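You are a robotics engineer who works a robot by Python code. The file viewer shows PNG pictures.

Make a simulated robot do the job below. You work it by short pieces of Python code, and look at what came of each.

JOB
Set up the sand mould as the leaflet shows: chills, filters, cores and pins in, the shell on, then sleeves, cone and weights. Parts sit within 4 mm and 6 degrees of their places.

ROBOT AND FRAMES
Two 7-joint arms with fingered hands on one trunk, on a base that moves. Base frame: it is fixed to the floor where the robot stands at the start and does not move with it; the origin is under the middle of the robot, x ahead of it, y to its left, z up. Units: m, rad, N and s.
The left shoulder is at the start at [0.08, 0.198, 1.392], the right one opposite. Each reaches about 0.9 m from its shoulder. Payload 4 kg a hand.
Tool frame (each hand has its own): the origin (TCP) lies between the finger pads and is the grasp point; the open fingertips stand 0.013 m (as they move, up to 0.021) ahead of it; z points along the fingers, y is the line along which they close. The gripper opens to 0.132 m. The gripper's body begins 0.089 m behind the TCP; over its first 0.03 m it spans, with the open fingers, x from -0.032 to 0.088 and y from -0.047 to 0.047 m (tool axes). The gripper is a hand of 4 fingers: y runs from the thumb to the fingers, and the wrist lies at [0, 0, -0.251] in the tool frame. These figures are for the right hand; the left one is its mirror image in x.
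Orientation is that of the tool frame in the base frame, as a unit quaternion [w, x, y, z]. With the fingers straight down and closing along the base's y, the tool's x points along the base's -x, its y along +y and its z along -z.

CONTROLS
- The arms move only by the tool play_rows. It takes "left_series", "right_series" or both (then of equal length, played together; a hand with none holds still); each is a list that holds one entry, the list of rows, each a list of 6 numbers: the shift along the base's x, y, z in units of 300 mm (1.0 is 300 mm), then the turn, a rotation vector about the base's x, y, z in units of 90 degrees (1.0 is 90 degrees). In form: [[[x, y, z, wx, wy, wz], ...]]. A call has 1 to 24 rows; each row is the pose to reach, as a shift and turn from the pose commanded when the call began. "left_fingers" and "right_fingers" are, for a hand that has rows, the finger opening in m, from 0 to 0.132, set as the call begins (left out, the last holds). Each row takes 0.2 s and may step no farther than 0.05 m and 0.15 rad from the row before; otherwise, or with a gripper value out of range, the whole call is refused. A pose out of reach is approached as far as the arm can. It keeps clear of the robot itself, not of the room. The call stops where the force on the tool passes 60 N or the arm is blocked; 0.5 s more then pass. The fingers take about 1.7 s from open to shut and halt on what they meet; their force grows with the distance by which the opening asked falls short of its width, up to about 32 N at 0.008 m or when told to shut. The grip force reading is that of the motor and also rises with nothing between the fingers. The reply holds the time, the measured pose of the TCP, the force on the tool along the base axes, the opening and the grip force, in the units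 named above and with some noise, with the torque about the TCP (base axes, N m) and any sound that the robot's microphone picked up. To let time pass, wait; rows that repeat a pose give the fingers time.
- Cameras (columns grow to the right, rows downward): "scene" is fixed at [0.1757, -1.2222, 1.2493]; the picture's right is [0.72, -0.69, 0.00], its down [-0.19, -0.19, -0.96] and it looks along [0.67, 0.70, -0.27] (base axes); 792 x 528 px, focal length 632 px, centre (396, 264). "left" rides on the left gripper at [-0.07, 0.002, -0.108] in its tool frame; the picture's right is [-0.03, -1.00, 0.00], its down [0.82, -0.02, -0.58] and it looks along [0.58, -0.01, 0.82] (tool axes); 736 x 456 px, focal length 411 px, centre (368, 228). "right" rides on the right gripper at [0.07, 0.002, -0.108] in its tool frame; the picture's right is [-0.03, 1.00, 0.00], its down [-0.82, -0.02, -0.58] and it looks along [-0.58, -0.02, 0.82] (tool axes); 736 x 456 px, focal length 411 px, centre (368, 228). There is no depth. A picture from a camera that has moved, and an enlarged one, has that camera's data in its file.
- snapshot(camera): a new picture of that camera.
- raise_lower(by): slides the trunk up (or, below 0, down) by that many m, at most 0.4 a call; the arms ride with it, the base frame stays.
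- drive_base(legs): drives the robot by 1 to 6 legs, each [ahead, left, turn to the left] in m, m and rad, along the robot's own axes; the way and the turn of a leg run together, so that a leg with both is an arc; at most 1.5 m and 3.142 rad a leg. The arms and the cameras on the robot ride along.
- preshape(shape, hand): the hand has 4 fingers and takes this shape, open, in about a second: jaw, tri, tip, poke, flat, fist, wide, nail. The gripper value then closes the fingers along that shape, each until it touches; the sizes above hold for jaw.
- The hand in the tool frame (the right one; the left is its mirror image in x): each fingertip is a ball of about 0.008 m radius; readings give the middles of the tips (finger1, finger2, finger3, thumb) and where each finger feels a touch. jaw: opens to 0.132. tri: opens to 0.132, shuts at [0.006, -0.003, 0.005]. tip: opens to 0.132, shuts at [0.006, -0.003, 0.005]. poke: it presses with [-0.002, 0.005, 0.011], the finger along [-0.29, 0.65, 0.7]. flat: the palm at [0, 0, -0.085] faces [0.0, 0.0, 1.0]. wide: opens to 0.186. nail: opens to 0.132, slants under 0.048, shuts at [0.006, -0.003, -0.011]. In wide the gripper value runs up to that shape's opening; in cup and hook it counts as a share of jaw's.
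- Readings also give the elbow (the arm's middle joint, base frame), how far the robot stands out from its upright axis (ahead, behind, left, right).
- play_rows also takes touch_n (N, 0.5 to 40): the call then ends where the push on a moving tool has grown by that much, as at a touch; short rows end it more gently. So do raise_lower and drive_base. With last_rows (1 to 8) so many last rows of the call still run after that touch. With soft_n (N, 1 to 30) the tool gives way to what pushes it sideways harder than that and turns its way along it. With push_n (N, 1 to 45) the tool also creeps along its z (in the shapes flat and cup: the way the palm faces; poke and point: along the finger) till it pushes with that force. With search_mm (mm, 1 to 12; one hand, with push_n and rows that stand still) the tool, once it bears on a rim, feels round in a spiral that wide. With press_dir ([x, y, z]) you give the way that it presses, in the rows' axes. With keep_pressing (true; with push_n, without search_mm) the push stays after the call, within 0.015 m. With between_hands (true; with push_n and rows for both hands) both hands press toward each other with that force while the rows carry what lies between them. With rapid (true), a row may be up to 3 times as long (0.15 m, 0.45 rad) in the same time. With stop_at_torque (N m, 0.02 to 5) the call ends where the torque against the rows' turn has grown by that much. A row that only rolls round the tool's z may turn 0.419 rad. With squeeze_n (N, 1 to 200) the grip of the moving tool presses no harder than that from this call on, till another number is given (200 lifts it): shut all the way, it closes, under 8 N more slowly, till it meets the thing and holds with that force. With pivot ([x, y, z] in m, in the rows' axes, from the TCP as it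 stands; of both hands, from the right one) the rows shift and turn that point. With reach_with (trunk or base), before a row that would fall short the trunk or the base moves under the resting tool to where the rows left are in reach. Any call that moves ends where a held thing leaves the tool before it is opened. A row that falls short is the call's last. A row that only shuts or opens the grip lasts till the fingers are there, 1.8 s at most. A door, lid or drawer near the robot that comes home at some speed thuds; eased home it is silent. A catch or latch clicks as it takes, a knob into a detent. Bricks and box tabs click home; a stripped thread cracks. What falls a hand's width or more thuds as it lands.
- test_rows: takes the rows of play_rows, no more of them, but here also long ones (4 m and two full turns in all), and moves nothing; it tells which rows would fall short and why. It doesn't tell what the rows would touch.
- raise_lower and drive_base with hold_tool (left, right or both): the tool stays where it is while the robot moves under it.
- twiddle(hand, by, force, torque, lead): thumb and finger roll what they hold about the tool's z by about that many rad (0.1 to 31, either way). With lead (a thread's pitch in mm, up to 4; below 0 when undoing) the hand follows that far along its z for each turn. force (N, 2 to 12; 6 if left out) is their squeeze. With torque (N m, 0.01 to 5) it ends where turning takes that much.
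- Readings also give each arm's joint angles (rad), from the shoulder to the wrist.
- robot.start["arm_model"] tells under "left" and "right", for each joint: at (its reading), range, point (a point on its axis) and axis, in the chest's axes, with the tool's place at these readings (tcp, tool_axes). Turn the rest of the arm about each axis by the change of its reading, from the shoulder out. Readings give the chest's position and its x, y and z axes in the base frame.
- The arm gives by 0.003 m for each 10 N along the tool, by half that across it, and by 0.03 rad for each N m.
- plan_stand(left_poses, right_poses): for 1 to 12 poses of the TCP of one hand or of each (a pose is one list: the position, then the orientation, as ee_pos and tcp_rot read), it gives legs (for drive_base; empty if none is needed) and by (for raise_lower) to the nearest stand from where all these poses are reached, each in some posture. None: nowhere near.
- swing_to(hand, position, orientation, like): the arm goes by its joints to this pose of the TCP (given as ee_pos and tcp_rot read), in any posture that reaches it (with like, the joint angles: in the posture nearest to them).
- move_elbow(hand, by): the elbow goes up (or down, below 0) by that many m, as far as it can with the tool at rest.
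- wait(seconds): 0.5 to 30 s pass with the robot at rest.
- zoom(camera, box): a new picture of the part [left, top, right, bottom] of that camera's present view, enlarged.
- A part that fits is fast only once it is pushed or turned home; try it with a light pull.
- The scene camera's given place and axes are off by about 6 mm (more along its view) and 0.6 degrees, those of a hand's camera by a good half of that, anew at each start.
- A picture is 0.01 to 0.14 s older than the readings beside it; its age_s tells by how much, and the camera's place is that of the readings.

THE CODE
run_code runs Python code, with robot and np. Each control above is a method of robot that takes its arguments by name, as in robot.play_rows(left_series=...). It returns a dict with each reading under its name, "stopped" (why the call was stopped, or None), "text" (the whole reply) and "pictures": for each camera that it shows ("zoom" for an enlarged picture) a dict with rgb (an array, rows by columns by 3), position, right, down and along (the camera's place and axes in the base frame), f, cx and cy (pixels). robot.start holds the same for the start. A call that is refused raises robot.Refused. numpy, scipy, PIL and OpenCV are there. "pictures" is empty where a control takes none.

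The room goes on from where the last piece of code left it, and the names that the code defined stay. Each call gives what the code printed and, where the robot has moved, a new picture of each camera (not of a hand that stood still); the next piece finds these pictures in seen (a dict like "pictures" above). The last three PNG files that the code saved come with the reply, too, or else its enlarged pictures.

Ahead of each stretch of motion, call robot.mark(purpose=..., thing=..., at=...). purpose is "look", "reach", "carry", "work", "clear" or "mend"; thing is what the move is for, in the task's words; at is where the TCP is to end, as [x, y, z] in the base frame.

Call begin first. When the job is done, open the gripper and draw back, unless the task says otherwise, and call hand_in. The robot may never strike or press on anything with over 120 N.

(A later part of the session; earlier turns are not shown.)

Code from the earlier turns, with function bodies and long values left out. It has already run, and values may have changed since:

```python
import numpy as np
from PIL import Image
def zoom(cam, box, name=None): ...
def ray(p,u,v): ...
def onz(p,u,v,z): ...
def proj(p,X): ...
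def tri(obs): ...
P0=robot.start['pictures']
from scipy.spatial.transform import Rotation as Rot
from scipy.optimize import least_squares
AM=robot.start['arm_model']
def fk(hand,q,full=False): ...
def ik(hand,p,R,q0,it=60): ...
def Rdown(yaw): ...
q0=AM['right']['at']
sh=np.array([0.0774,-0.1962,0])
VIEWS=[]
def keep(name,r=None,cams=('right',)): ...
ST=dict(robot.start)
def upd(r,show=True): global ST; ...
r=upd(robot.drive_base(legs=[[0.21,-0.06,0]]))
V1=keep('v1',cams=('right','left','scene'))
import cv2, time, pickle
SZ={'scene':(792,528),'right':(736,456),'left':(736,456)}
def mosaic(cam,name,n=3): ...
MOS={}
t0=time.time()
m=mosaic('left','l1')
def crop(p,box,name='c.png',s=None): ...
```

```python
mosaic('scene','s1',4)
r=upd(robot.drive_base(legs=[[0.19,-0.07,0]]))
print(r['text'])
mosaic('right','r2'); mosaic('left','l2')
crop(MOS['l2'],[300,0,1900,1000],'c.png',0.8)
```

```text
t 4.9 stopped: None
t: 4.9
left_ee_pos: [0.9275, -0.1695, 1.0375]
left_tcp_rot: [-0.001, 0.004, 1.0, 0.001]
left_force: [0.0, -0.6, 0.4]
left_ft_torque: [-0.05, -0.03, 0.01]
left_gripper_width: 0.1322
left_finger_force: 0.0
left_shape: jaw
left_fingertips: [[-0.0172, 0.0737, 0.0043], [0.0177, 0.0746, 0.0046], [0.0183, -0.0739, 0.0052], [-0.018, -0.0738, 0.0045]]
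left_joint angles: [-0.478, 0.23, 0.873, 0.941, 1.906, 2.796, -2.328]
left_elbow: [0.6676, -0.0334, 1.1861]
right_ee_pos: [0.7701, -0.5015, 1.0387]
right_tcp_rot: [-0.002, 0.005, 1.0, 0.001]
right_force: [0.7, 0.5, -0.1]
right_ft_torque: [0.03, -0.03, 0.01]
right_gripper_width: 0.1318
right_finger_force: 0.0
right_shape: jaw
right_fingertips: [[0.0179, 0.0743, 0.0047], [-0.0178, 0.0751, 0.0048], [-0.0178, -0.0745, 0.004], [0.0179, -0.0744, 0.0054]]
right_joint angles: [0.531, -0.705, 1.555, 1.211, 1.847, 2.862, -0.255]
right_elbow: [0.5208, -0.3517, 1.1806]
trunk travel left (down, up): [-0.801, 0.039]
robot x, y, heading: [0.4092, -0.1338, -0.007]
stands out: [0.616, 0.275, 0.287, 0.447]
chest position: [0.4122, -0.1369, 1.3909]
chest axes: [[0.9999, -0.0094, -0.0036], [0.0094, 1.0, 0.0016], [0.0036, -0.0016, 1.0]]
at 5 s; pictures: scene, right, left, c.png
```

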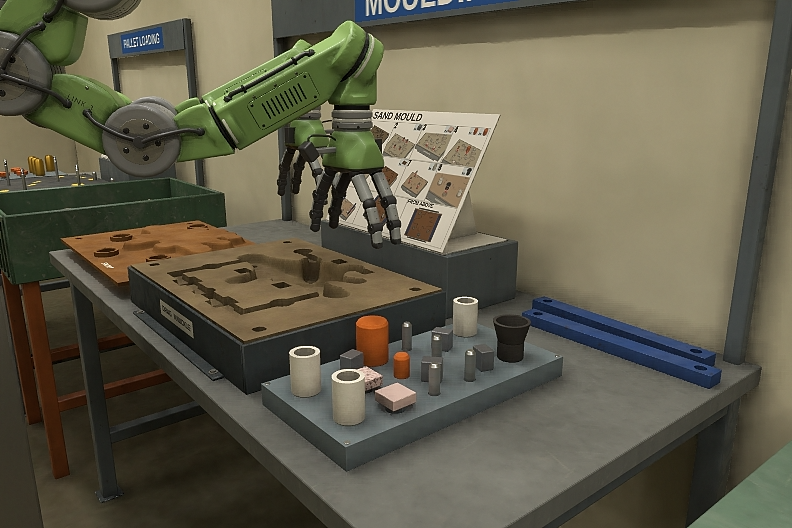

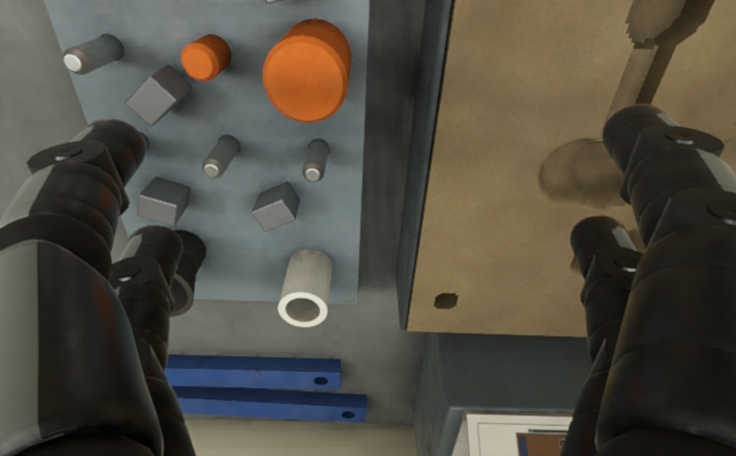

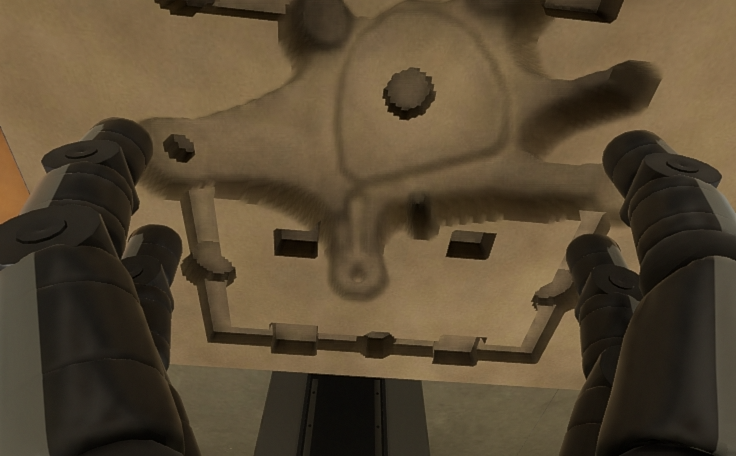

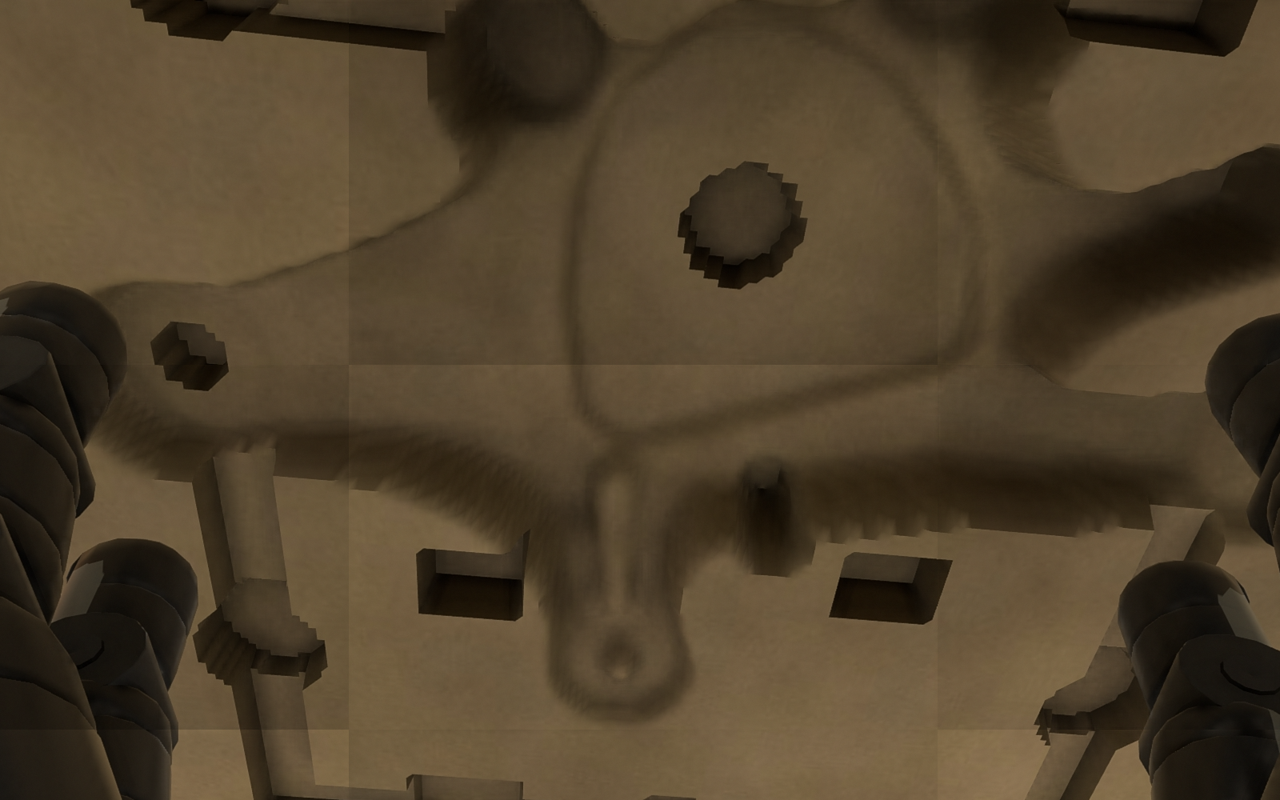

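```python
def projN(p,X):
    d=np.asarray(X)-np.array(p['position']); z=d@np.array(p['along'])
    return np.stack([p['cx']+p['f']*(d@np.array(p['right']))/z, p['cy']+p['f']*(d@np.array(p['down']))/z],-1)
def ortho(p,c,yaw,hx,hy,z,res=0.0005):
    # picture: up = +x', left = +y'
    a=np.radians(yaw); ex=np.array([np.cos(a),np.sin(a),0]); ey=np.array([-np.sin(a),np.cos(a),0])
    H=int(round(2*hx/res)); W=int(round(2*hy/res))
    xs=hx-(np.arange(H)+0.5)*res; ys=hy-(np.arange(W)+0.5)*res
    X=np.array([c[0],c[1],z])+xs[:,None,None]*ex+ys[None,:,None]*ey
    uv=projN(p,X).astype(np.float32)-0.5
    return cv2.remap(p['rgb'],uv[...,0],uv[...,1],cv2.INTER_LINEAR)
MC=np.array([0.836,-0.187]); MY=-4.8
ims=[ortho(MOS[k],MC,MY,0.22,0.29,0.886,0.0007) for k in ('l1','l2','r1','s1')]
im=np.vstack([np.hstack(ims[:2]),np.hstack(ims[2:])])
Image.fromarray(np.clip(im*1.4,0,255).astype(np.uint8)).save('c.png')
```

```text
at 5 s; pictures: c.png
```

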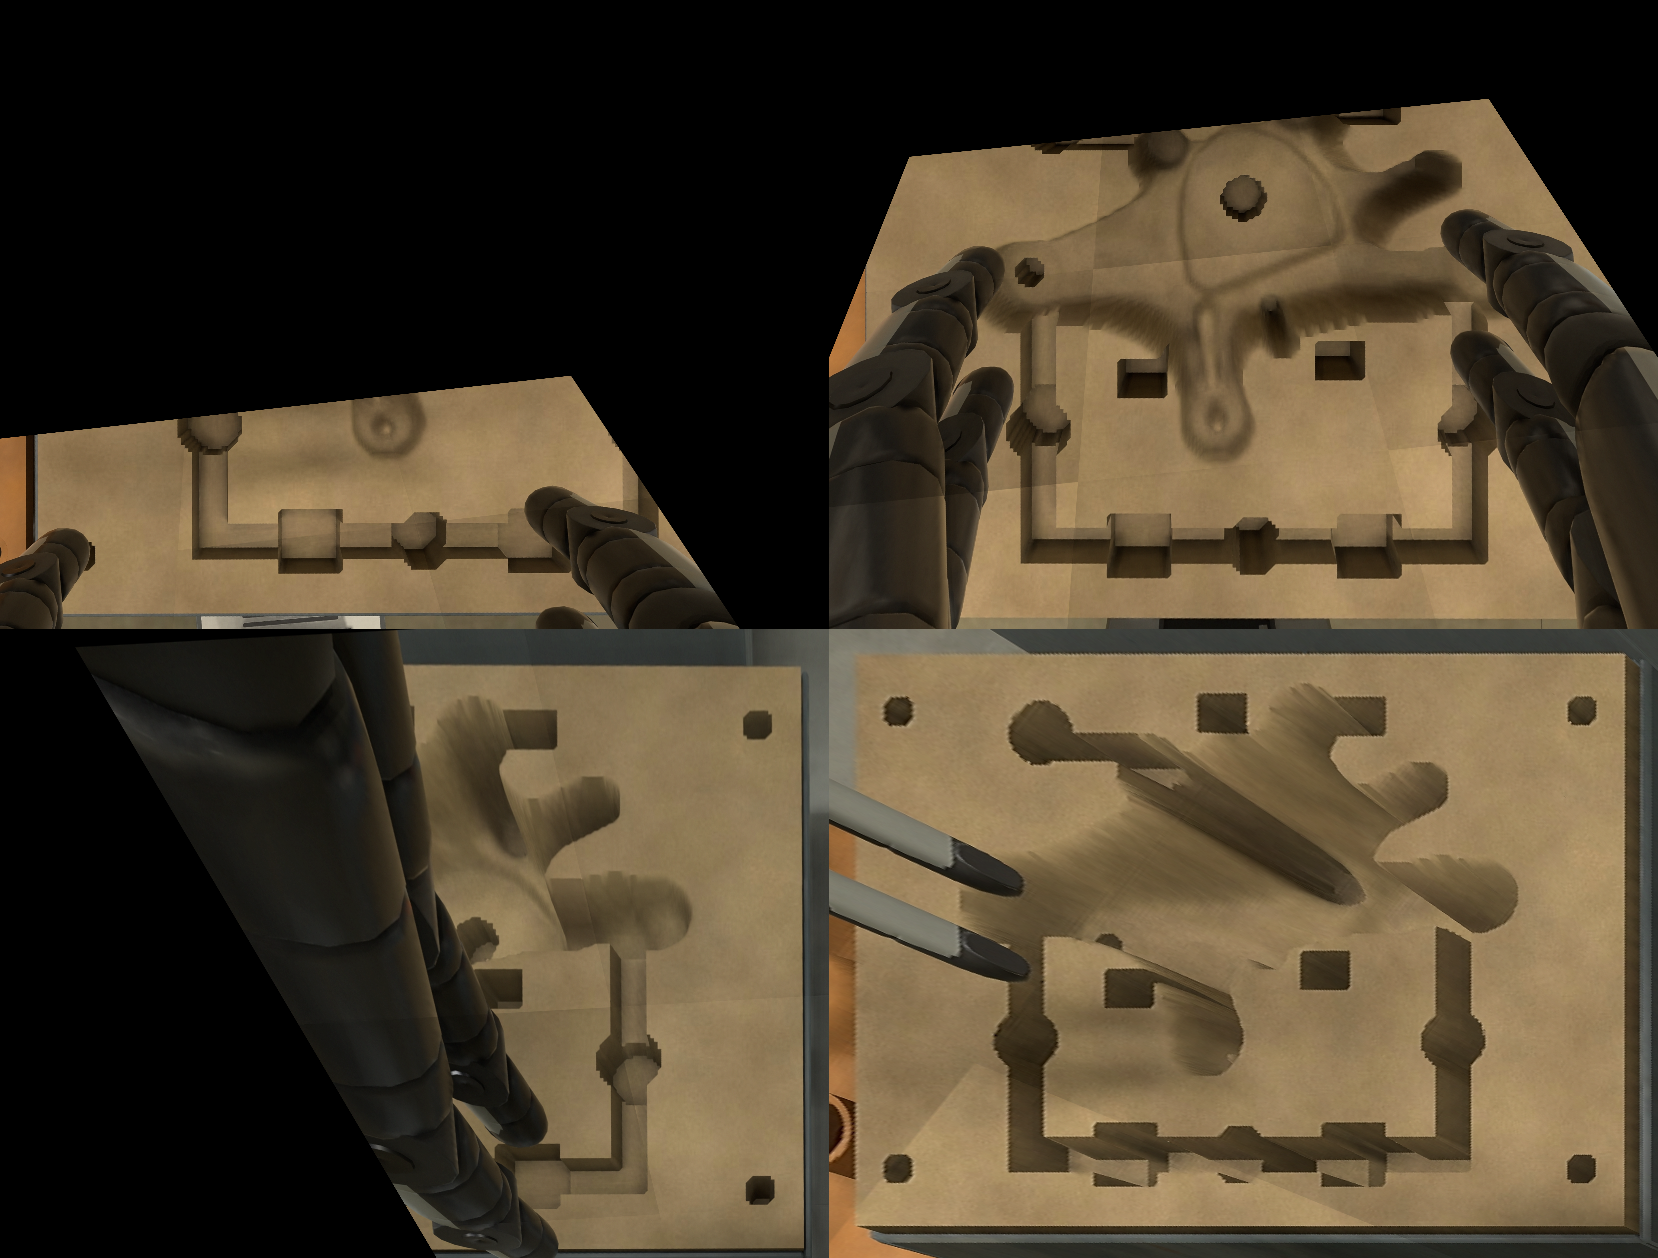

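```python
def hp(im,s1=1.0,s2=8):
    g=np.log(im.astype(np.float32).mean(2)+5)
    return cv2.GaussianBlur(g,(0,0),s1)-cv2.GaussianBlur(g,(0,0),s2)
def sandmask(im):
    f=cv2.GaussianBlur(im.astype(np.float32),(0,0),1)
    return (f[...,0]>60)&(f[...,0]>1.1*f[...,1])&(f[...,0]<1.45*f[...,1])&(f[...,1]>1.15*f[...,2])
ims=[ortho(MOS[k],MC+np.array([-0.08,-0.15]),MY,0.1,0.13,0.886,0.0004) for k in ('l2','r1','r2','s1')]
ims=[np.clip(128+hp(i)*4000,0,255).astype(np.uint8) for i in ims]
im=np.vstack([np.hstack(ims[:2]),np.hstack(ims[2:])])
Image.fromarray(im).save('c.png')
```

```text
at 5 s; pictures: c.png
```

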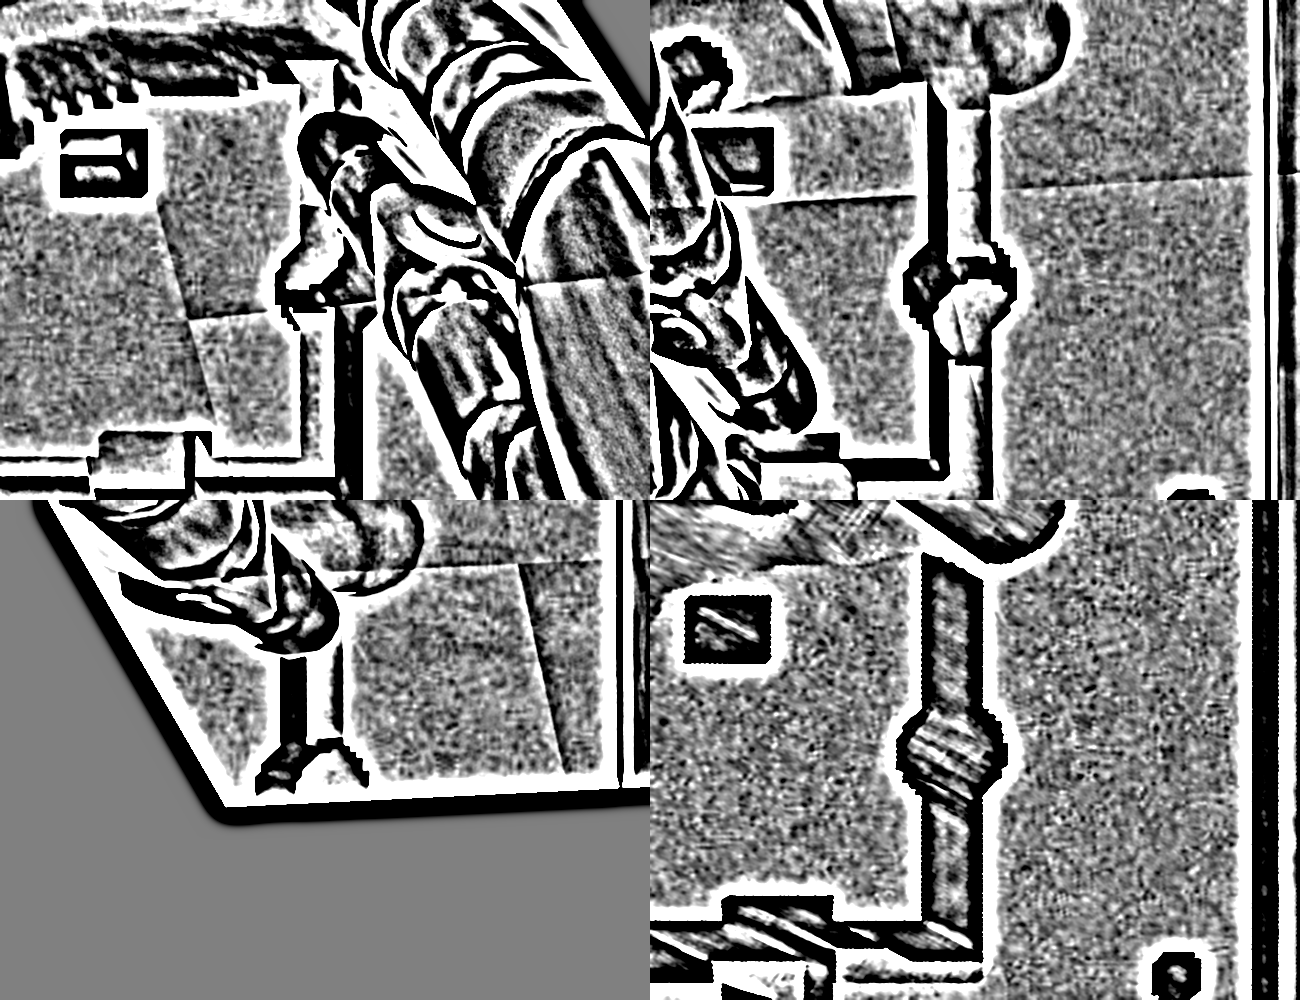

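```python
def fine(im,s1=1.0,s2=4,th=0.02):
    h=hp(im,s1,s2)
    bad=(np.abs(h)>th)|~sandmask(im)
    bad=cv2.dilate(bad.astype(np.uint8),np.ones((7,7),np.uint8))>0
    h[bad]=0
    return h,~bad
def o2w(c,yaw,hx,hy,z,res,u,v):
    a=np.radians(yaw); ex=np.array([np.cos(a),np.sin(a),0]); ey=np.array([-np.sin(a),np.cos(a),0])
    return np.array([c[0],c[1],z])+(hx-v*res)*ex+(hy-u*res)*ey
def matchplane(pa,pb,z=0.886,c=None,yaw=None,hx=0.21,hy=0.28,res=0.0005,w=32,S=40,step=40,minc=0.35):
    c=MC if c is None else c; yaw=MY if yaw is None else yaw
    A,ma=fine(ortho(pa,c,yaw,hx,hy,z,res)); B,mb=fine(ortho(pb,c,yaw,hx,hy,z,res))
    A=cv2.copyMakeBorder(A,S,S,S,S,0); B=cv2.copyMakeBorder(B,S,S,S,S,0)
    ma=np.pad(ma,S); mb=np.pad(mb,S)
    out=[]
    for v in range(w+S,A.shape[0]-w-S,step):
        for u in range(w+S,A.shape[1]-w-S,step):
            if ma[v-w:v+w,u-w:u+w].mean()<0.7 or mb[v-w:v+w,u-w:u+w].mean()<0.5: continue
            C=cv2.matchTemplate(B[v-w-S:v+w+S,u-w-S:u+w+S],A[v-w:v+w,u-w:u+w],cv2.TM_CCORR_NORMED)
            j,i=np.unravel_index(np.argmax(C),C.shape)
            if C[j,i]<minc or min(i,j)==0 or max(i,j)==2*S: continue
            di=0.5*(C[j,i-1]-C[j,i+1])/(C[j,i-1]-2*C[j,i]+C[j,i+1]); dj=0.5*(C[j-1,i]-C[j+1,i])/(C[j-1,i]-2*C[j,i]+C[j+1,i])
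            Xa=o2w(c,yaw,hx,hy,z,res,u-S,v-S); Xb=o2w(c,yaw,hx,hy,z,res,u-S+i+di-S,v-S+j+dj-S)
            out.append((projN(pa,Xa),projN(pb,Xb),C[j,i],Xa,Xb))
    return out
MT={}
for a,b in [('l1','l2'),('l2','r1'),('r1','r2'),('l2','r2'),('l1','r1'),('r1','s1'),('l2','s1'),('l1','s1'),('r2','s1')]:
    m=matchplane(MOS[a],MOS[b],minc=0.25); MT[a,b]=m
    if m:
        d=np.array([x[4]-x[3] for x in m])[:,:2]*1000
        print(a,b,len(m),np.mean([x[2] for x in m]).round(2),np.median(d,0),d.std(0))
```

```text
l1 l2 23 0.7 [-3.4678  0.2602] [0.3183 0.2246]
l2 r1 10 0.68 [0.9547 9.0092] [0.942  0.5107]
r1 r2 50 0.72 [-1.9364 -0.7996] [0.1939 0.0519]
l2 r2 3 0.69 [0.7109 8.3081] [0.6672 0.0853]
l1 r1 5 0.65 [-2.9703  9.1207] [0.2504 0.1938]
r1 s1 69 0.61 [12.4856  2.365 ] [1.8758 1.0285]
l2 s1 23 0.58 [14.5807  9.3181] [0.7049 1.1893]
l1 s1 20 0.58 [11.3011  9.3903] [0.3919 0.9112]
r2 s1 31 0.58 [12.9907  2.7636] [1.0838 0.7655]
at 5 s; pictures: none, as the robot has not moved
```

```python
def camR(p):
    R=np.array([p['right'],p['down'],p['along']],float).T
    U,_,Vt=np.linalg.svd(R); return U@Vt
def corr(p,e,e2=None):
    R=camR(p); pos=np.array(p['position'])+R@e[:3]; R=R@Rot.from_rotvec(e[3:6]).as_matrix()
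    if e2 is not None:
        pos=pos+e2[:3]; R=Rot.from_rotvec(e2[3:6]).as_matrix()@R
    q=dict(p); q.update(position=pos,right=R[:,0],down=R[:,1],along=R[:,2]); return q
def onzN(p,uv,z):
    uv=np.asarray(uv,float)
    d=np.array(p['along'])+np.outer((uv[:,0]-p['cx'])/p['f'],p['right'])+np.outer((uv[:,1]-p['cy'])/p['f'],p['down'])
    o=np.array(p['position']); return o+d*((z-o[2])/d[:,2])[:,None]
PTS={}   # name -> list of (view,u,v)
CAL={'right':np.zeros(6),'left':np.zeros(6),'scene':np.zeros(6),'z':0.886,'v':{}}
def bundle(sv=0.0004,sr=0.001,verbose=True):
    names=sorted({k for ab in MT for k in ab if MT[ab]}|{o[0] for v in PTS.values() for o in v})
    hv=[n for n in names if MOS[n]['cam']!='scene']
    cams=['right','left','scene']
    D={ab:(np.array([x[0] for x in m]),np.array([x[1] for x in m])) for ab,m in MT.items() if m}
    def unpack(x):
        E={c:x[6*i:6*i+6] for i,c in enumerate(cams)}; z=x[18]
        V={n:x[19+6*i:25+6*i] for i,n in enumerate(hv)}
        P={n:corr(MOS[n],E[MOS[n]['cam']],V.get(n)) for n in names}
        return E,z,V,P
    def res(x,det=False):
        E,z,V,P=unpack(x); out=[];dd={}
        for (a,b),(ua,ub) in D.items():
            d=(onzN(P[a],ua,z)-onzN(P[b],ub,z))[:,:2]; dd[a,b]=d
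            out.append((d/0.0002).ravel()*min(1,(20/len(d))**0.5))
        for n,obs in PTS.items():
            rs=[ray(P[v],u,w) for v,u,w in obs]; Ms=[np.eye(3)-np.outer(d,d) for o,d in rs]
            X=np.linalg.solve(sum(Ms),sum(M@o for M,(o,d) in zip(Ms,rs)))
            d=np.array([M@(X-o) for M,(o,d) in zip(Ms,rs)]); dd[n]=d; out.append(d.ravel()/0.0003)
        if det: return dd
        for c in cams:
            s=(0.006,0.0105) if c=='scene' else (0.003,0.005)
            out.append(E[c][:3]/s[0]); out.append(E[c][3:]/s[1])
        for n in hv: out.append(V[n][:3]/sv); out.append(V[n][3:]/sr)
        return np.concatenate(out)
    x0=np.r_[CAL['right'],CAL['left'],CAL['scene'],CAL['z'],np.concatenate([CAL['v'].get(n,np.zeros(6)) for n in hv])]
    s=least_squares(res,x0,x_scale=0.001,loss='soft_l1',f_scale=2.0)
    E,z,V,P=unpack(s.x); CAL.update(E); CAL['z']=z; CAL['v']=V
    sd=np.sqrt(np.diag(np.linalg.inv(s.jac.T@s.jac)))
    if verbose:
        for i,c in enumerate(cams): print(c,(E[c]*1000).round(1),'+-',(sd[6*i:6*i+6]*1000).round(1))
        print('z',round(z,4),round(sd[18],4))
        for n in hv: print(n,(V[n]*1000).round(1))
        print({k:round(float(np.sqrt((d**2).sum(1).mean())*1000),2) for k,d in res(s.x,True).items()})
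def C(n):
    p=MOS[n] if isinstance(n,str) else n
    return corr(p,CAL[p['cam']],CAL['v'].get(p.get('name')))
bundle()
def qR(q): return Rot.from_quat([q[1],q[2],q[3],q[0]]).as_matrix()
for h,n in (('right','r2'),('left','l2')):
    R=qR(ST[h+'_tcp_rot']); print(R.T@(MOS[n]['position']-ST[h+'_ee_pos']), R.T@camR(MOS[n]))
for h,n in (('right','r2'),('left','l2')):
    R=qR(robot.start[h+'_tcp_rot']); print(R.T@(P0[h]['position']-robot.start[h+'_ee_pos']), R.T@camR(P0[h]))
```

```text
right [-0.3  2.9  2.9  3.7 -6.2  0.4] +- [2.1 2.2 2.3 1.  1.5 1.7]
left [-1.5  1.9  0.4  1.2 -2.4  0.5] +- [2.3 2.3 2.2 1.  1.4 1.7]
scene [ -2.9   2.7 -10.9   0.8  -2.5   0.4] +- [2.8 2.2 3.4 0.1 1.8 0.5]
z 0.8883 0.0023
l1 [-0.5  0.2  0.2 -0.6  0.5 -1. ]
l2 [ 0.5 -0.1 -0.2  0.7 -0.5  0.9]
r1 [ 0.8 -0.4 -0.1 -0.2 -0.5 -1. ]
r2 [-0.6  0.4  0.1 -0.   0.7  0.9]
{('l1', 'l2'): 0.08, ('l2', 'r1'): 0.06, ('r1', 'r2'): 0.06, ('l2', 'r2'): 0.08, ('l1', 'r1'): 0.07, ('r1', 's1'): 0.07, ('l2', 's1'): 0.07, ('l1', 's1'): 0.07, ('r2', 's1'): 0.06}
[ 0.0691  0.0002 -0.107 ] [[-0.0253 -0.8152 -0.5786]
 [ 0.9997 -0.0216 -0.0132]
 [-0.0017 -0.5787  0.8155]]
[-0.0702  0.003  -0.107 ] [[-0.0239  0.8152  0.5786]
 [-0.9997 -0.0193 -0.0141]
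 [-0.0003 -0.5788  0.8155]]
[ 0.0697  0.0024 -0.1079] [[-0.0251 -0.8164 -0.5769]
 [ 0.9997 -0.0192 -0.0163]
 [ 0.0023 -0.5771  0.8166]]
[-0.0688  0.0024 -0.1082] [[-0.0238  0.8163  0.5771]
 [-0.9997 -0.0191 -0.0142]
 [-0.0006 -0.5773  0.8165]]
at 5 s; pictures: none, as the robot has not moved
```

```python
def cropg(p,box,name='c.png',s=1.0,gain=1.0,pts=None,segs=None):
    from PIL import ImageDraw
    l,t,r,b=[int(x) for x in box]
    im=Image.fromarray(np.clip(p['rgb']*float(gain),0,255).astype(np.uint8)).crop((l,t,r,b)).resize((int((r-l)*s),int((b-t)*s)),Image.BICUBIC)
    d=ImageDraw.Draw(im)
    if pts is not None:
        for X in pts:
            u,v=(projN(p,np.array(X))-[l,t])*s; d.line([u-4,v,u+4,v],fill=(0,255,0)); d.line([u,v-4,u,v+4],fill=(0,255,0))
    if segs is not None:
        for k,Sg in enumerate(segs):
            uv=(projN(p,np.array(Sg))-[l,t])*s; d.line([tuple(x) for x in uv],fill=(0,255,0))
    if name: im.save(name)
    return im
cropg(MOS['r2'],[150,0,1150,1000],'c.png',1.2,1.3);
cropg(MOS['s1'],[1130,1160,2150,1720],'d.png',1.4,1.3);
```

```text
at 5 s; pictures: c.png, d.png
```

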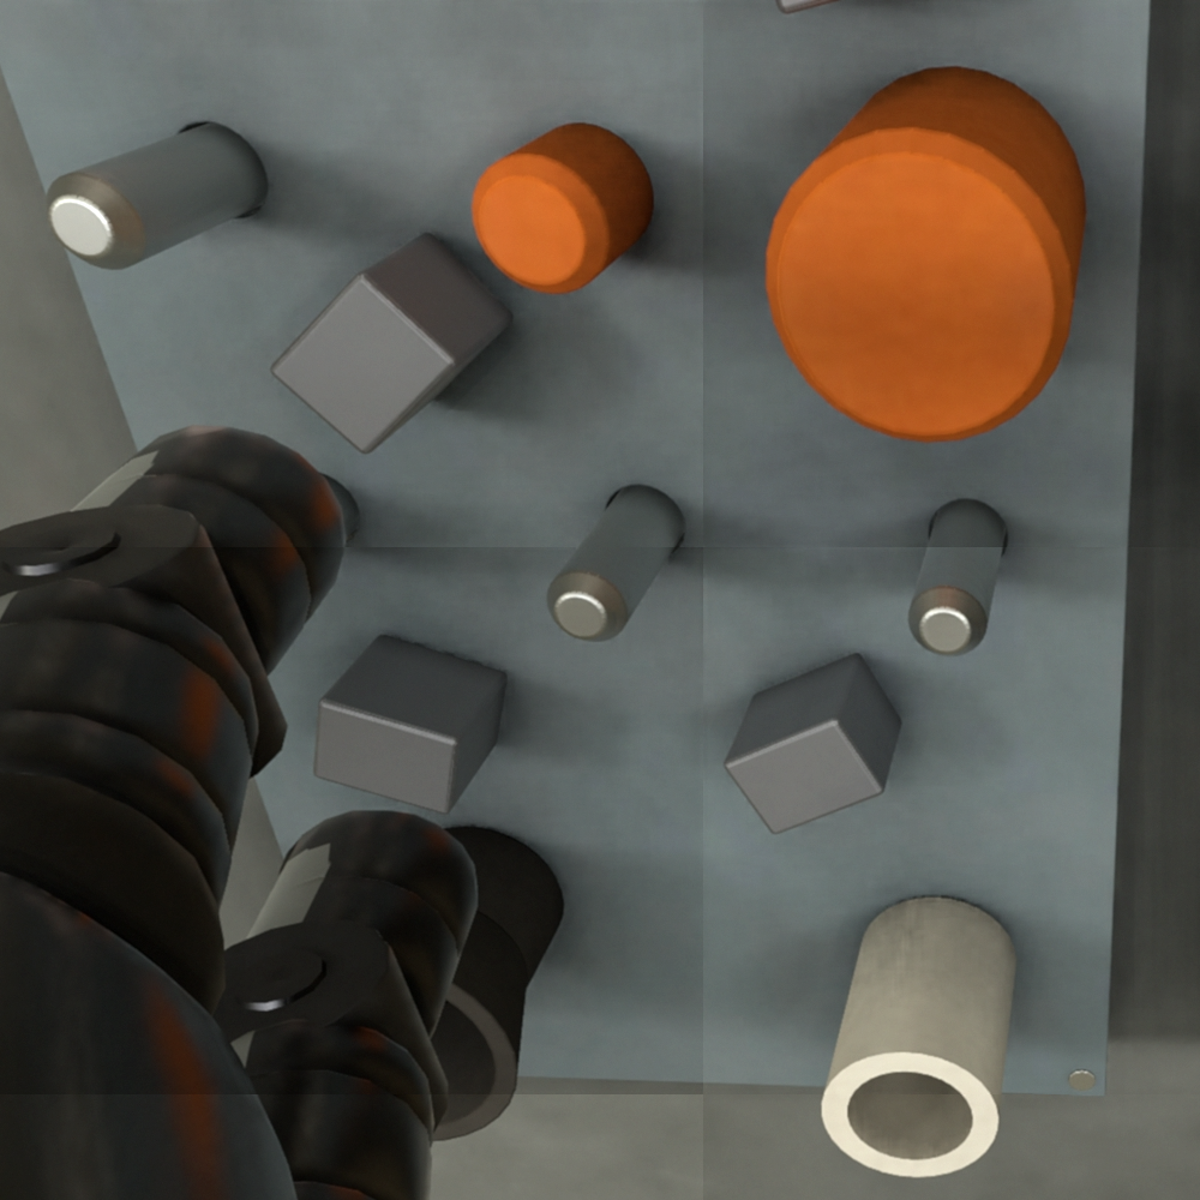

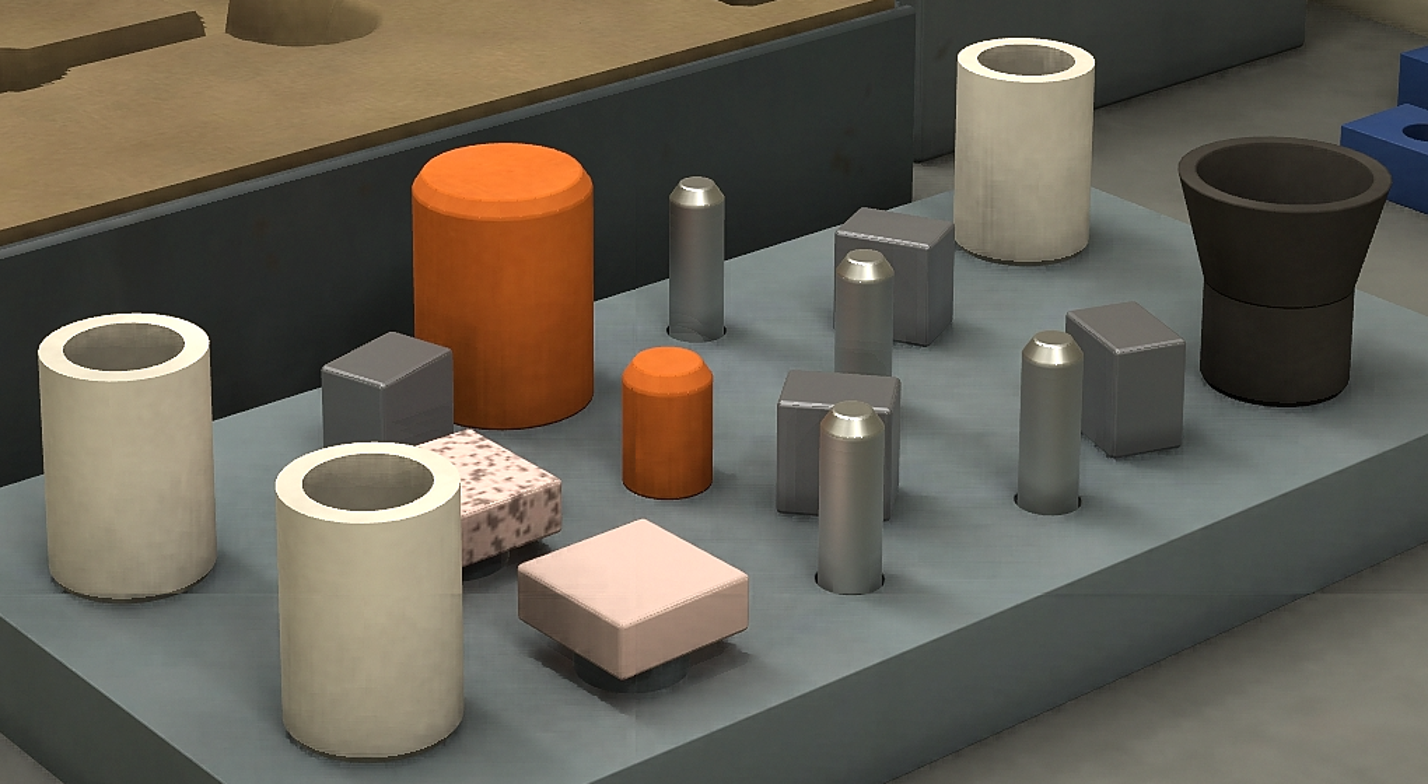

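```python
r2=lambda u,v:('r2',150+u/1.2,v/1.2)
s1=lambda u,v:('s1',1130+u/1.4,1160+v/1.4)
r1=lambda u,v:('r1',350+u,150+v)
PTS.update(pinA=[r2(945,629),s1(697,184),r1(416,892)],pinB=[r2(581,614),s1(864,257),r1(195,884)],pinC=[r2(81,225),s1(852,410)],
 score=[r2(531,231),s1(667,359)],bcore=[r2(917,293),s1(503,170),r1(378,790)],sl3=[r2(910,1115),s1(1026,59),r1(413,1137)],scr=[r2(1081,1079),r1(546,1063)],sl1=[r1(188,335),s1(125,346)],
 k1a=[r1(259,531),s1(385,386)],k1b=[r1(328,517),s1(322,368)],k1d=[r1(303,611),s1(453,349)],
 k3a=[r2(321,701),s1(1116,352)],k3d=[r2(314,775),s1(1185,340)],k3b=[r2(457,739),s1(1066,313)])
bundle()
def T(n): return tri([(C(v),u,w) for v,u,w in PTS[n]])
for n in PTS: print(n,*T(n))
def O(o,z): return onz(C(o[0]),o[1],o[2],z)
def rect(obs,z):
    P=np.array([O(o,z) for o in obs]); e=np.roll(P,-1,0)-P
    L=np.linalg.norm(e,axis=1); an=np.degrees(np.arctan2(e[:,1],e[:,0]))
    return P.mean(0),L.round(4),((an+90)%180-90).round(1)
zc=T('k1a')[0][2]
print(rect([r1(259,531),r1(328,517),r1(368,600),r1(303,611)],zc))
print(rect([r2(365,274),r2(455,361),r2(367,454),r2(271,371)],zc))
print(rect([r2(321,701),r2(457,739),r2(447,814),r2(314,775)],zc))
print(rect([r2(725,765),r2(836,718),r2(884,790),r2(776,835)],zc))
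print(tri([(C('r2'),*r2(382,634)[1:]),(C('s1'),*s1(1090,430)[1:])]),tri([(C('r2'),*r2(860,653)[1:]),(C('r1'),*r1(388,845)[1:])]))
im=ortho(C('s1'),MC,MY,0.22,0.29,CAL['z'],0.0005)
Image.fromarray(np.clip(im*1.4,0,255).astype(np.uint8)).save('c.png')
im=ortho(C('l2'),MC,MY,0.22,0.29,CAL['z'],0.0005)
Image.fromarray(np.clip(im*1.4,0,255).astype(np.uint8)).save('d.png')
```

```text
right [-0.2  3.1  2.8  4.2 -7.  -0.3] +- [2.1 2.2 2.3 0.9 1.5 1.7]
left [-1.3  1.9  0.5  1.1 -2.5  0.7] +- [2.2 2.3 2.2 1.  1.4 1.7]
scene [ -3.2   2.8 -10.6   0.8  -2.2   0.4] +- [2.8 2.2 3.4 0.1 1.8 0.5]
z 0.8883 0.0023
l1 [-0.5  0.2  0.2 -0.7  0.5 -1. ]
l2 [ 0.4 -0.1 -0.1  0.7 -0.5  0.9]
r1 [ 0.7 -0.4 -0.1 -0.1 -0.6 -1.1]
r2 [-0.6  0.4  0.1 -0.1  0.8  0.9]
{('l1', 'l2'): 0.07, ('l2', 'r1'): 0.06, ('r1', 'r2'): 0.06, ('l2', 'r2'): 0.07, ('l1', 'r1'): 0.1, ('r1', 's1'): 0.11, ('l2', 's1'): 0.07, ('l1', 's1'): 0.07, ('r2', 's1'): 0.08, 'pinA': 0.39, 'pinB': 0.32, 'pinC': 0.06, 'score': 0.08, 'bcore': 0.8, 'sl3': 0.24, 'scr': 0.1, 'sl1': 0.45, 'k1a': 0.22, 'k1b': 0.03, 'k1d': 0.25, 'k3a': 0.05, 'k3d': 0.1, 'k3b': 0.09}
pinA [ 0.8398 -0.5463  0.8828] [0.0002, 0.0004, 0.0005]
pinB [ 0.8337 -0.6177  0.8829] [0.0002, 0.0003, 0.0004]
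pinC [ 0.7583 -0.6835  0.8831] [0.0001, 0.0001]
score [ 0.7643 -0.612   0.8723] [0.0001, 0.0001]
bcore [ 0.77   -0.54    0.9034] [0.0007, 0.0009, 0.0007]
sl3 [ 0.9609 -0.567   0.8973] [0.0002, 0.0003, 0.0002]
scr [ 1.0092 -0.5316  0.8377] [0.0001, 0.0001]
sl1 [ 0.6324 -0.5549  0.8974] [0.0005, 0.0005]
k1a [ 0.7047 -0.5677  0.8685] [0.0002, 0.0002]
k1b [ 0.7002 -0.5474  0.8687] [0.0, 0.0]
k1d [ 0.7328 -0.5622  0.8687] [0.0002, 0.0002]
k3a [ 0.8594 -0.6856  0.8687] [0.0, 0.0]
k3d [ 0.8782 -0.6939  0.869 ] [0.0001, 0.0001]
k3b [ 0.8703 -0.6593  0.8686] [0.0001, 0.0001]
(array([ 0.7166, -0.555 ,  0.8685]), array([0.0204, 0.0292, 0.0199, 0.0287]), array([-78.5,   9.7, -79.9,  10.8]))
(array([ 0.7881, -0.6516,  0.8685]), array([0.02  , 0.0286, 0.021 , 0.0291]), array([ 35.3, -52.6,  37. , -54.7]))
(array([ 0.8746, -0.6767,  0.8685]), array([0.0286, 0.0215, 0.0289, 0.0206]), array([ 68.2, -23. ,  66.4, -24. ]))
(array([ 0.8832, -0.5843,  0.8685]), array([0.0289, 0.0207, 0.0289, 0.021 ]), array([-67.2,  22.3, -66.6,  22.1]))
(array([ 0.8555, -0.6808,  0.8457]), [0.0, 0.0]) (array([ 0.8704, -0.5746,  0.8348]), [0.0009, 0.0009])
at 5 s; pictures: c.png, d.png
```

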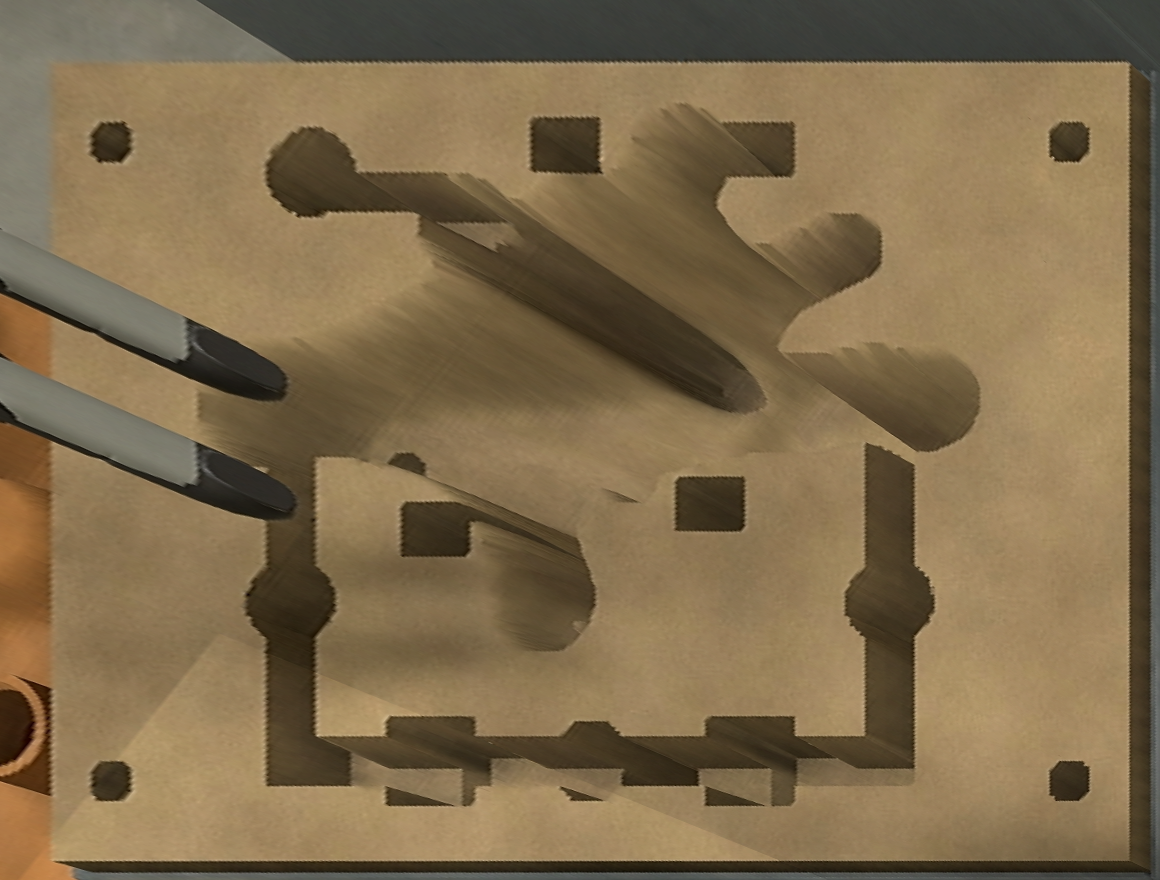

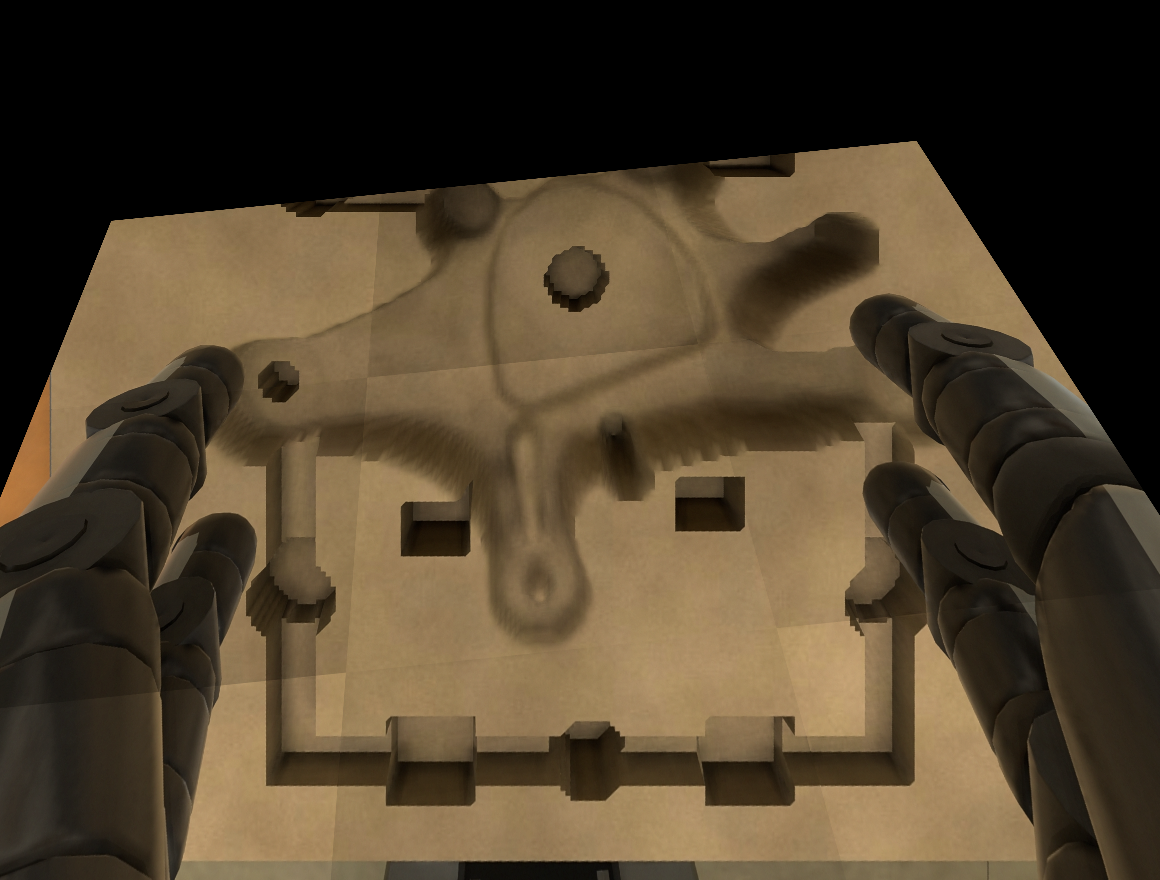

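```python
robot.mark(purpose='reach',thing='first chill',at=[0.7166,-0.555,0.867])
r=upd(robot.preshape(shape='tip',hand='right'))
print(r['text'])
p=zoom('scene',[290,110,440,260],'c.png')
s=robot.snapshot(camera='right')['pictures']['right']
print(s['position'],MOS['r2']['position'],s['along'],MOS['r2']['along'])
```

```text
t 5.8 stopped: None
t: 5.8
left_ee_pos: [0.9261, -0.1693, 1.0397]
left_tcp_rot: [0.0, 0.004, 1.0, 0.001]
left_force: [0.3, -0.4, 0.3]
left_ft_torque: [-0.03, -0.03, -0.02]
left_gripper_width: 0.1322
left_finger_force: 0.1
left_shape: jaw
left_fingertips: [[-0.0172, 0.0737, 0.0043], [0.0177, 0.0746, 0.0046], [0.0183, -0.0739, 0.0052], [-0.018, -0.0738, 0.0045]]
left_joint angles: [-0.478, 0.23, 0.873, 0.941, 1.906, 2.796, -2.328]
left_elbow: [0.6676, -0.0334, 1.1861]
right_ee_pos: [0.7687, -0.5012, 1.0402]
right_tcp_rot: [-0.001, 0.005, 1.0, 0.001]
right_force: [-0.8, 1.3, 0.5]
right_ft_torque: [0.0, 0.0, -0.01]
right_gripper_width: 0.1318
right_finger_force: 0.1
right_shape: tip
right_fingertips: [[0.0179, 0.0743, 0.0047], [-0.0178, 0.0751, 0.0048], [-0.0178, -0.0745, 0.004], [0.0179, -0.0744, 0.0054]]
right_joint angles: [0.531, -0.705, 1.555, 1.211, 1.847, 2.861, -0.255]
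right_elbow: [0.5173, -0.3508, 1.1785]
trunk travel left (down, up): [-0.801, 0.039]
robot x, y, heading: [0.409, -0.1337, -0.007]
stands out: [0.614, 0.275, 0.288, 0.446]
chest position: [0.4104, -0.1351, 1.3908]
chest axes: [[1.0, -0.0094, -0.0017], [0.0094, 1.0, 0.0009], [0.0017, -0.0009, 1.0]]
[ 0.6985 -0.5     1.1475] [ 0.7014 -0.5008  1.146 ] [ 0.5764 -0.0167 -0.817 ] [ 0.5752 -0.0174 -0.8179]
at 6 s; pictures: scene, c.png
```

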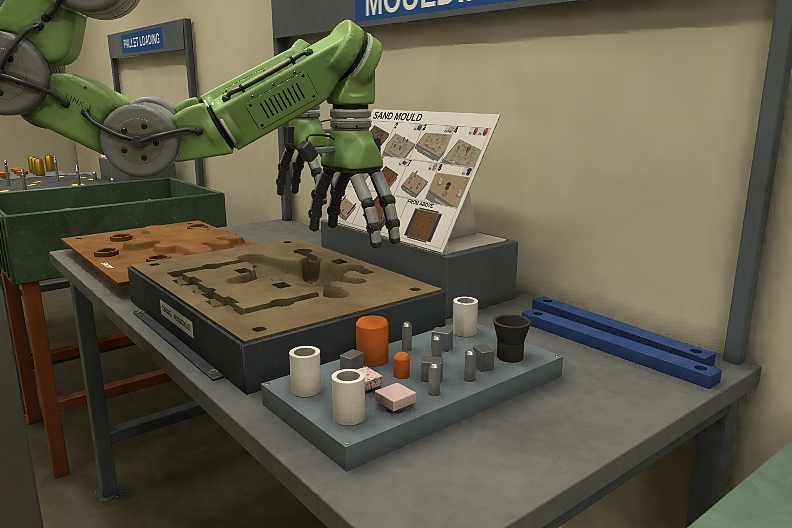

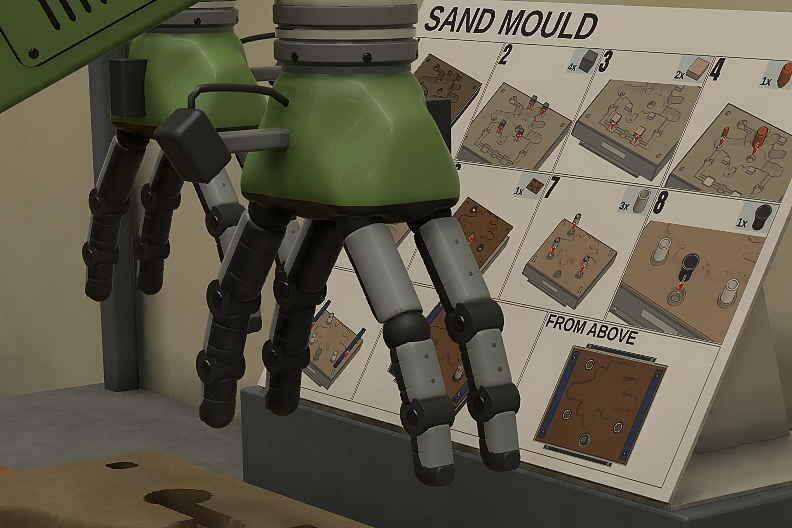

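```python
mosaic('right','r2b'); mosaic('left','l2b')
def addview(n,others,**k):
    for o in others:
        m=matchplane(C(n),C(o),z=CAL['z'],minc=0.4,S=16,**k)
        if len(m)>=2:
            MT[n,o]=m; d=np.array([x[4]-x[3] for x in m])[:,:2]*1000
            print(n,o,len(m),np.mean([x[2] for x in m]).round(2),np.median(d,0).round(2),d.std(0).round(2))
addview('r2b',['r2','r1','s1']); addview('l2b',['l2','l1','r1','s1'])
bundle()
```

```text
r2b r2 33 0.76 [-0.25 -0.37] [0.15 0.09]
r2b r1 33 0.72 [-0.2  -0.34] [0.17 0.1 ]
r2b s1 31 0.59 [-0.34 -0.33] [0.11 0.12]
l2b l2 46 0.76 [ 1.5  -0.47] [0.54 0.45]
l2b l1 24 0.67 [ 1.56 -0.4 ] [0.16 0.28]
l2b r1 9 0.71 [1.53 0.12] [0.35 0.23]
l2b s1 29 0.59 [ 1.6  -0.23] [0.4  0.38]
right [-0.1  3.   2.8  3.9 -7.2 -0.2] +- [2.1 2.2 2.2 0.8 1.3 1.5]
left [-1.2  1.8  0.6  1.1 -2.1  0.4] +- [2.2 2.3 2.2 0.8 1.2 1.5]
scene [ -3.6   2.5 -10.4   0.8  -2.    0.5] +- [2.7 2.2 3.2 0.1 1.7 0.5]
z 0.8886 0.0023
l1 [-0.5  0.2  0.5 -0.7  0.7 -1.7]
l2 [ 0.2 -0.2  0.2  0.9 -0.6  0.2]
l2b [ 0.2 -0.  -0.8 -0.1 -0.1  1.1]
r1 [ 0.8 -0.5  0.   0.3 -0.6 -1.1]
r2 [-0.7  0.4  0.2  0.1  0.7  0.8]
r2b [ 0.   0.  -0.2 -0.7  0.   0.1]
{('l1', 'l2'): 0.07, ('l2', 'r1'): 0.06, ('r1', 'r2'): 0.06, ('l2', 'r2'): 0.07, ('l1', 'r1'): 0.1, ('r1', 's1'): 0.09, ('l2', 's1'): 0.07, ('l1', 's1'): 0.07, ('r2', 's1'): 0.08, ('r2b', 'r2'): 0.05, ('r2b', 'r1'): 0.06, ('r2b', 's1'): 0.08, ('l2b', 'l2'): 0.09, ('l2b', 'l1'): 0.06, ('l2b', 'r1'): 0.07, ('l2b', 's1'): 0.08, 'pinA': 0.41, 'pinB': 0.34, 'pinC': 0.09, 'score': 0.05, 'bcore': 0.82, 'sl3': 0.25, 'scr': 0.09, 'sl1': 0.48, 'k1a': 0.24, 'k1b': 0.0, 'k1d': 0.28, 'k3a': 0.03, 'k3d': 0.12, 'k3b': 0.11}
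at 6 s; pictures: 102_zoom.png, 103_zoom.png, 104_zoom.png
```

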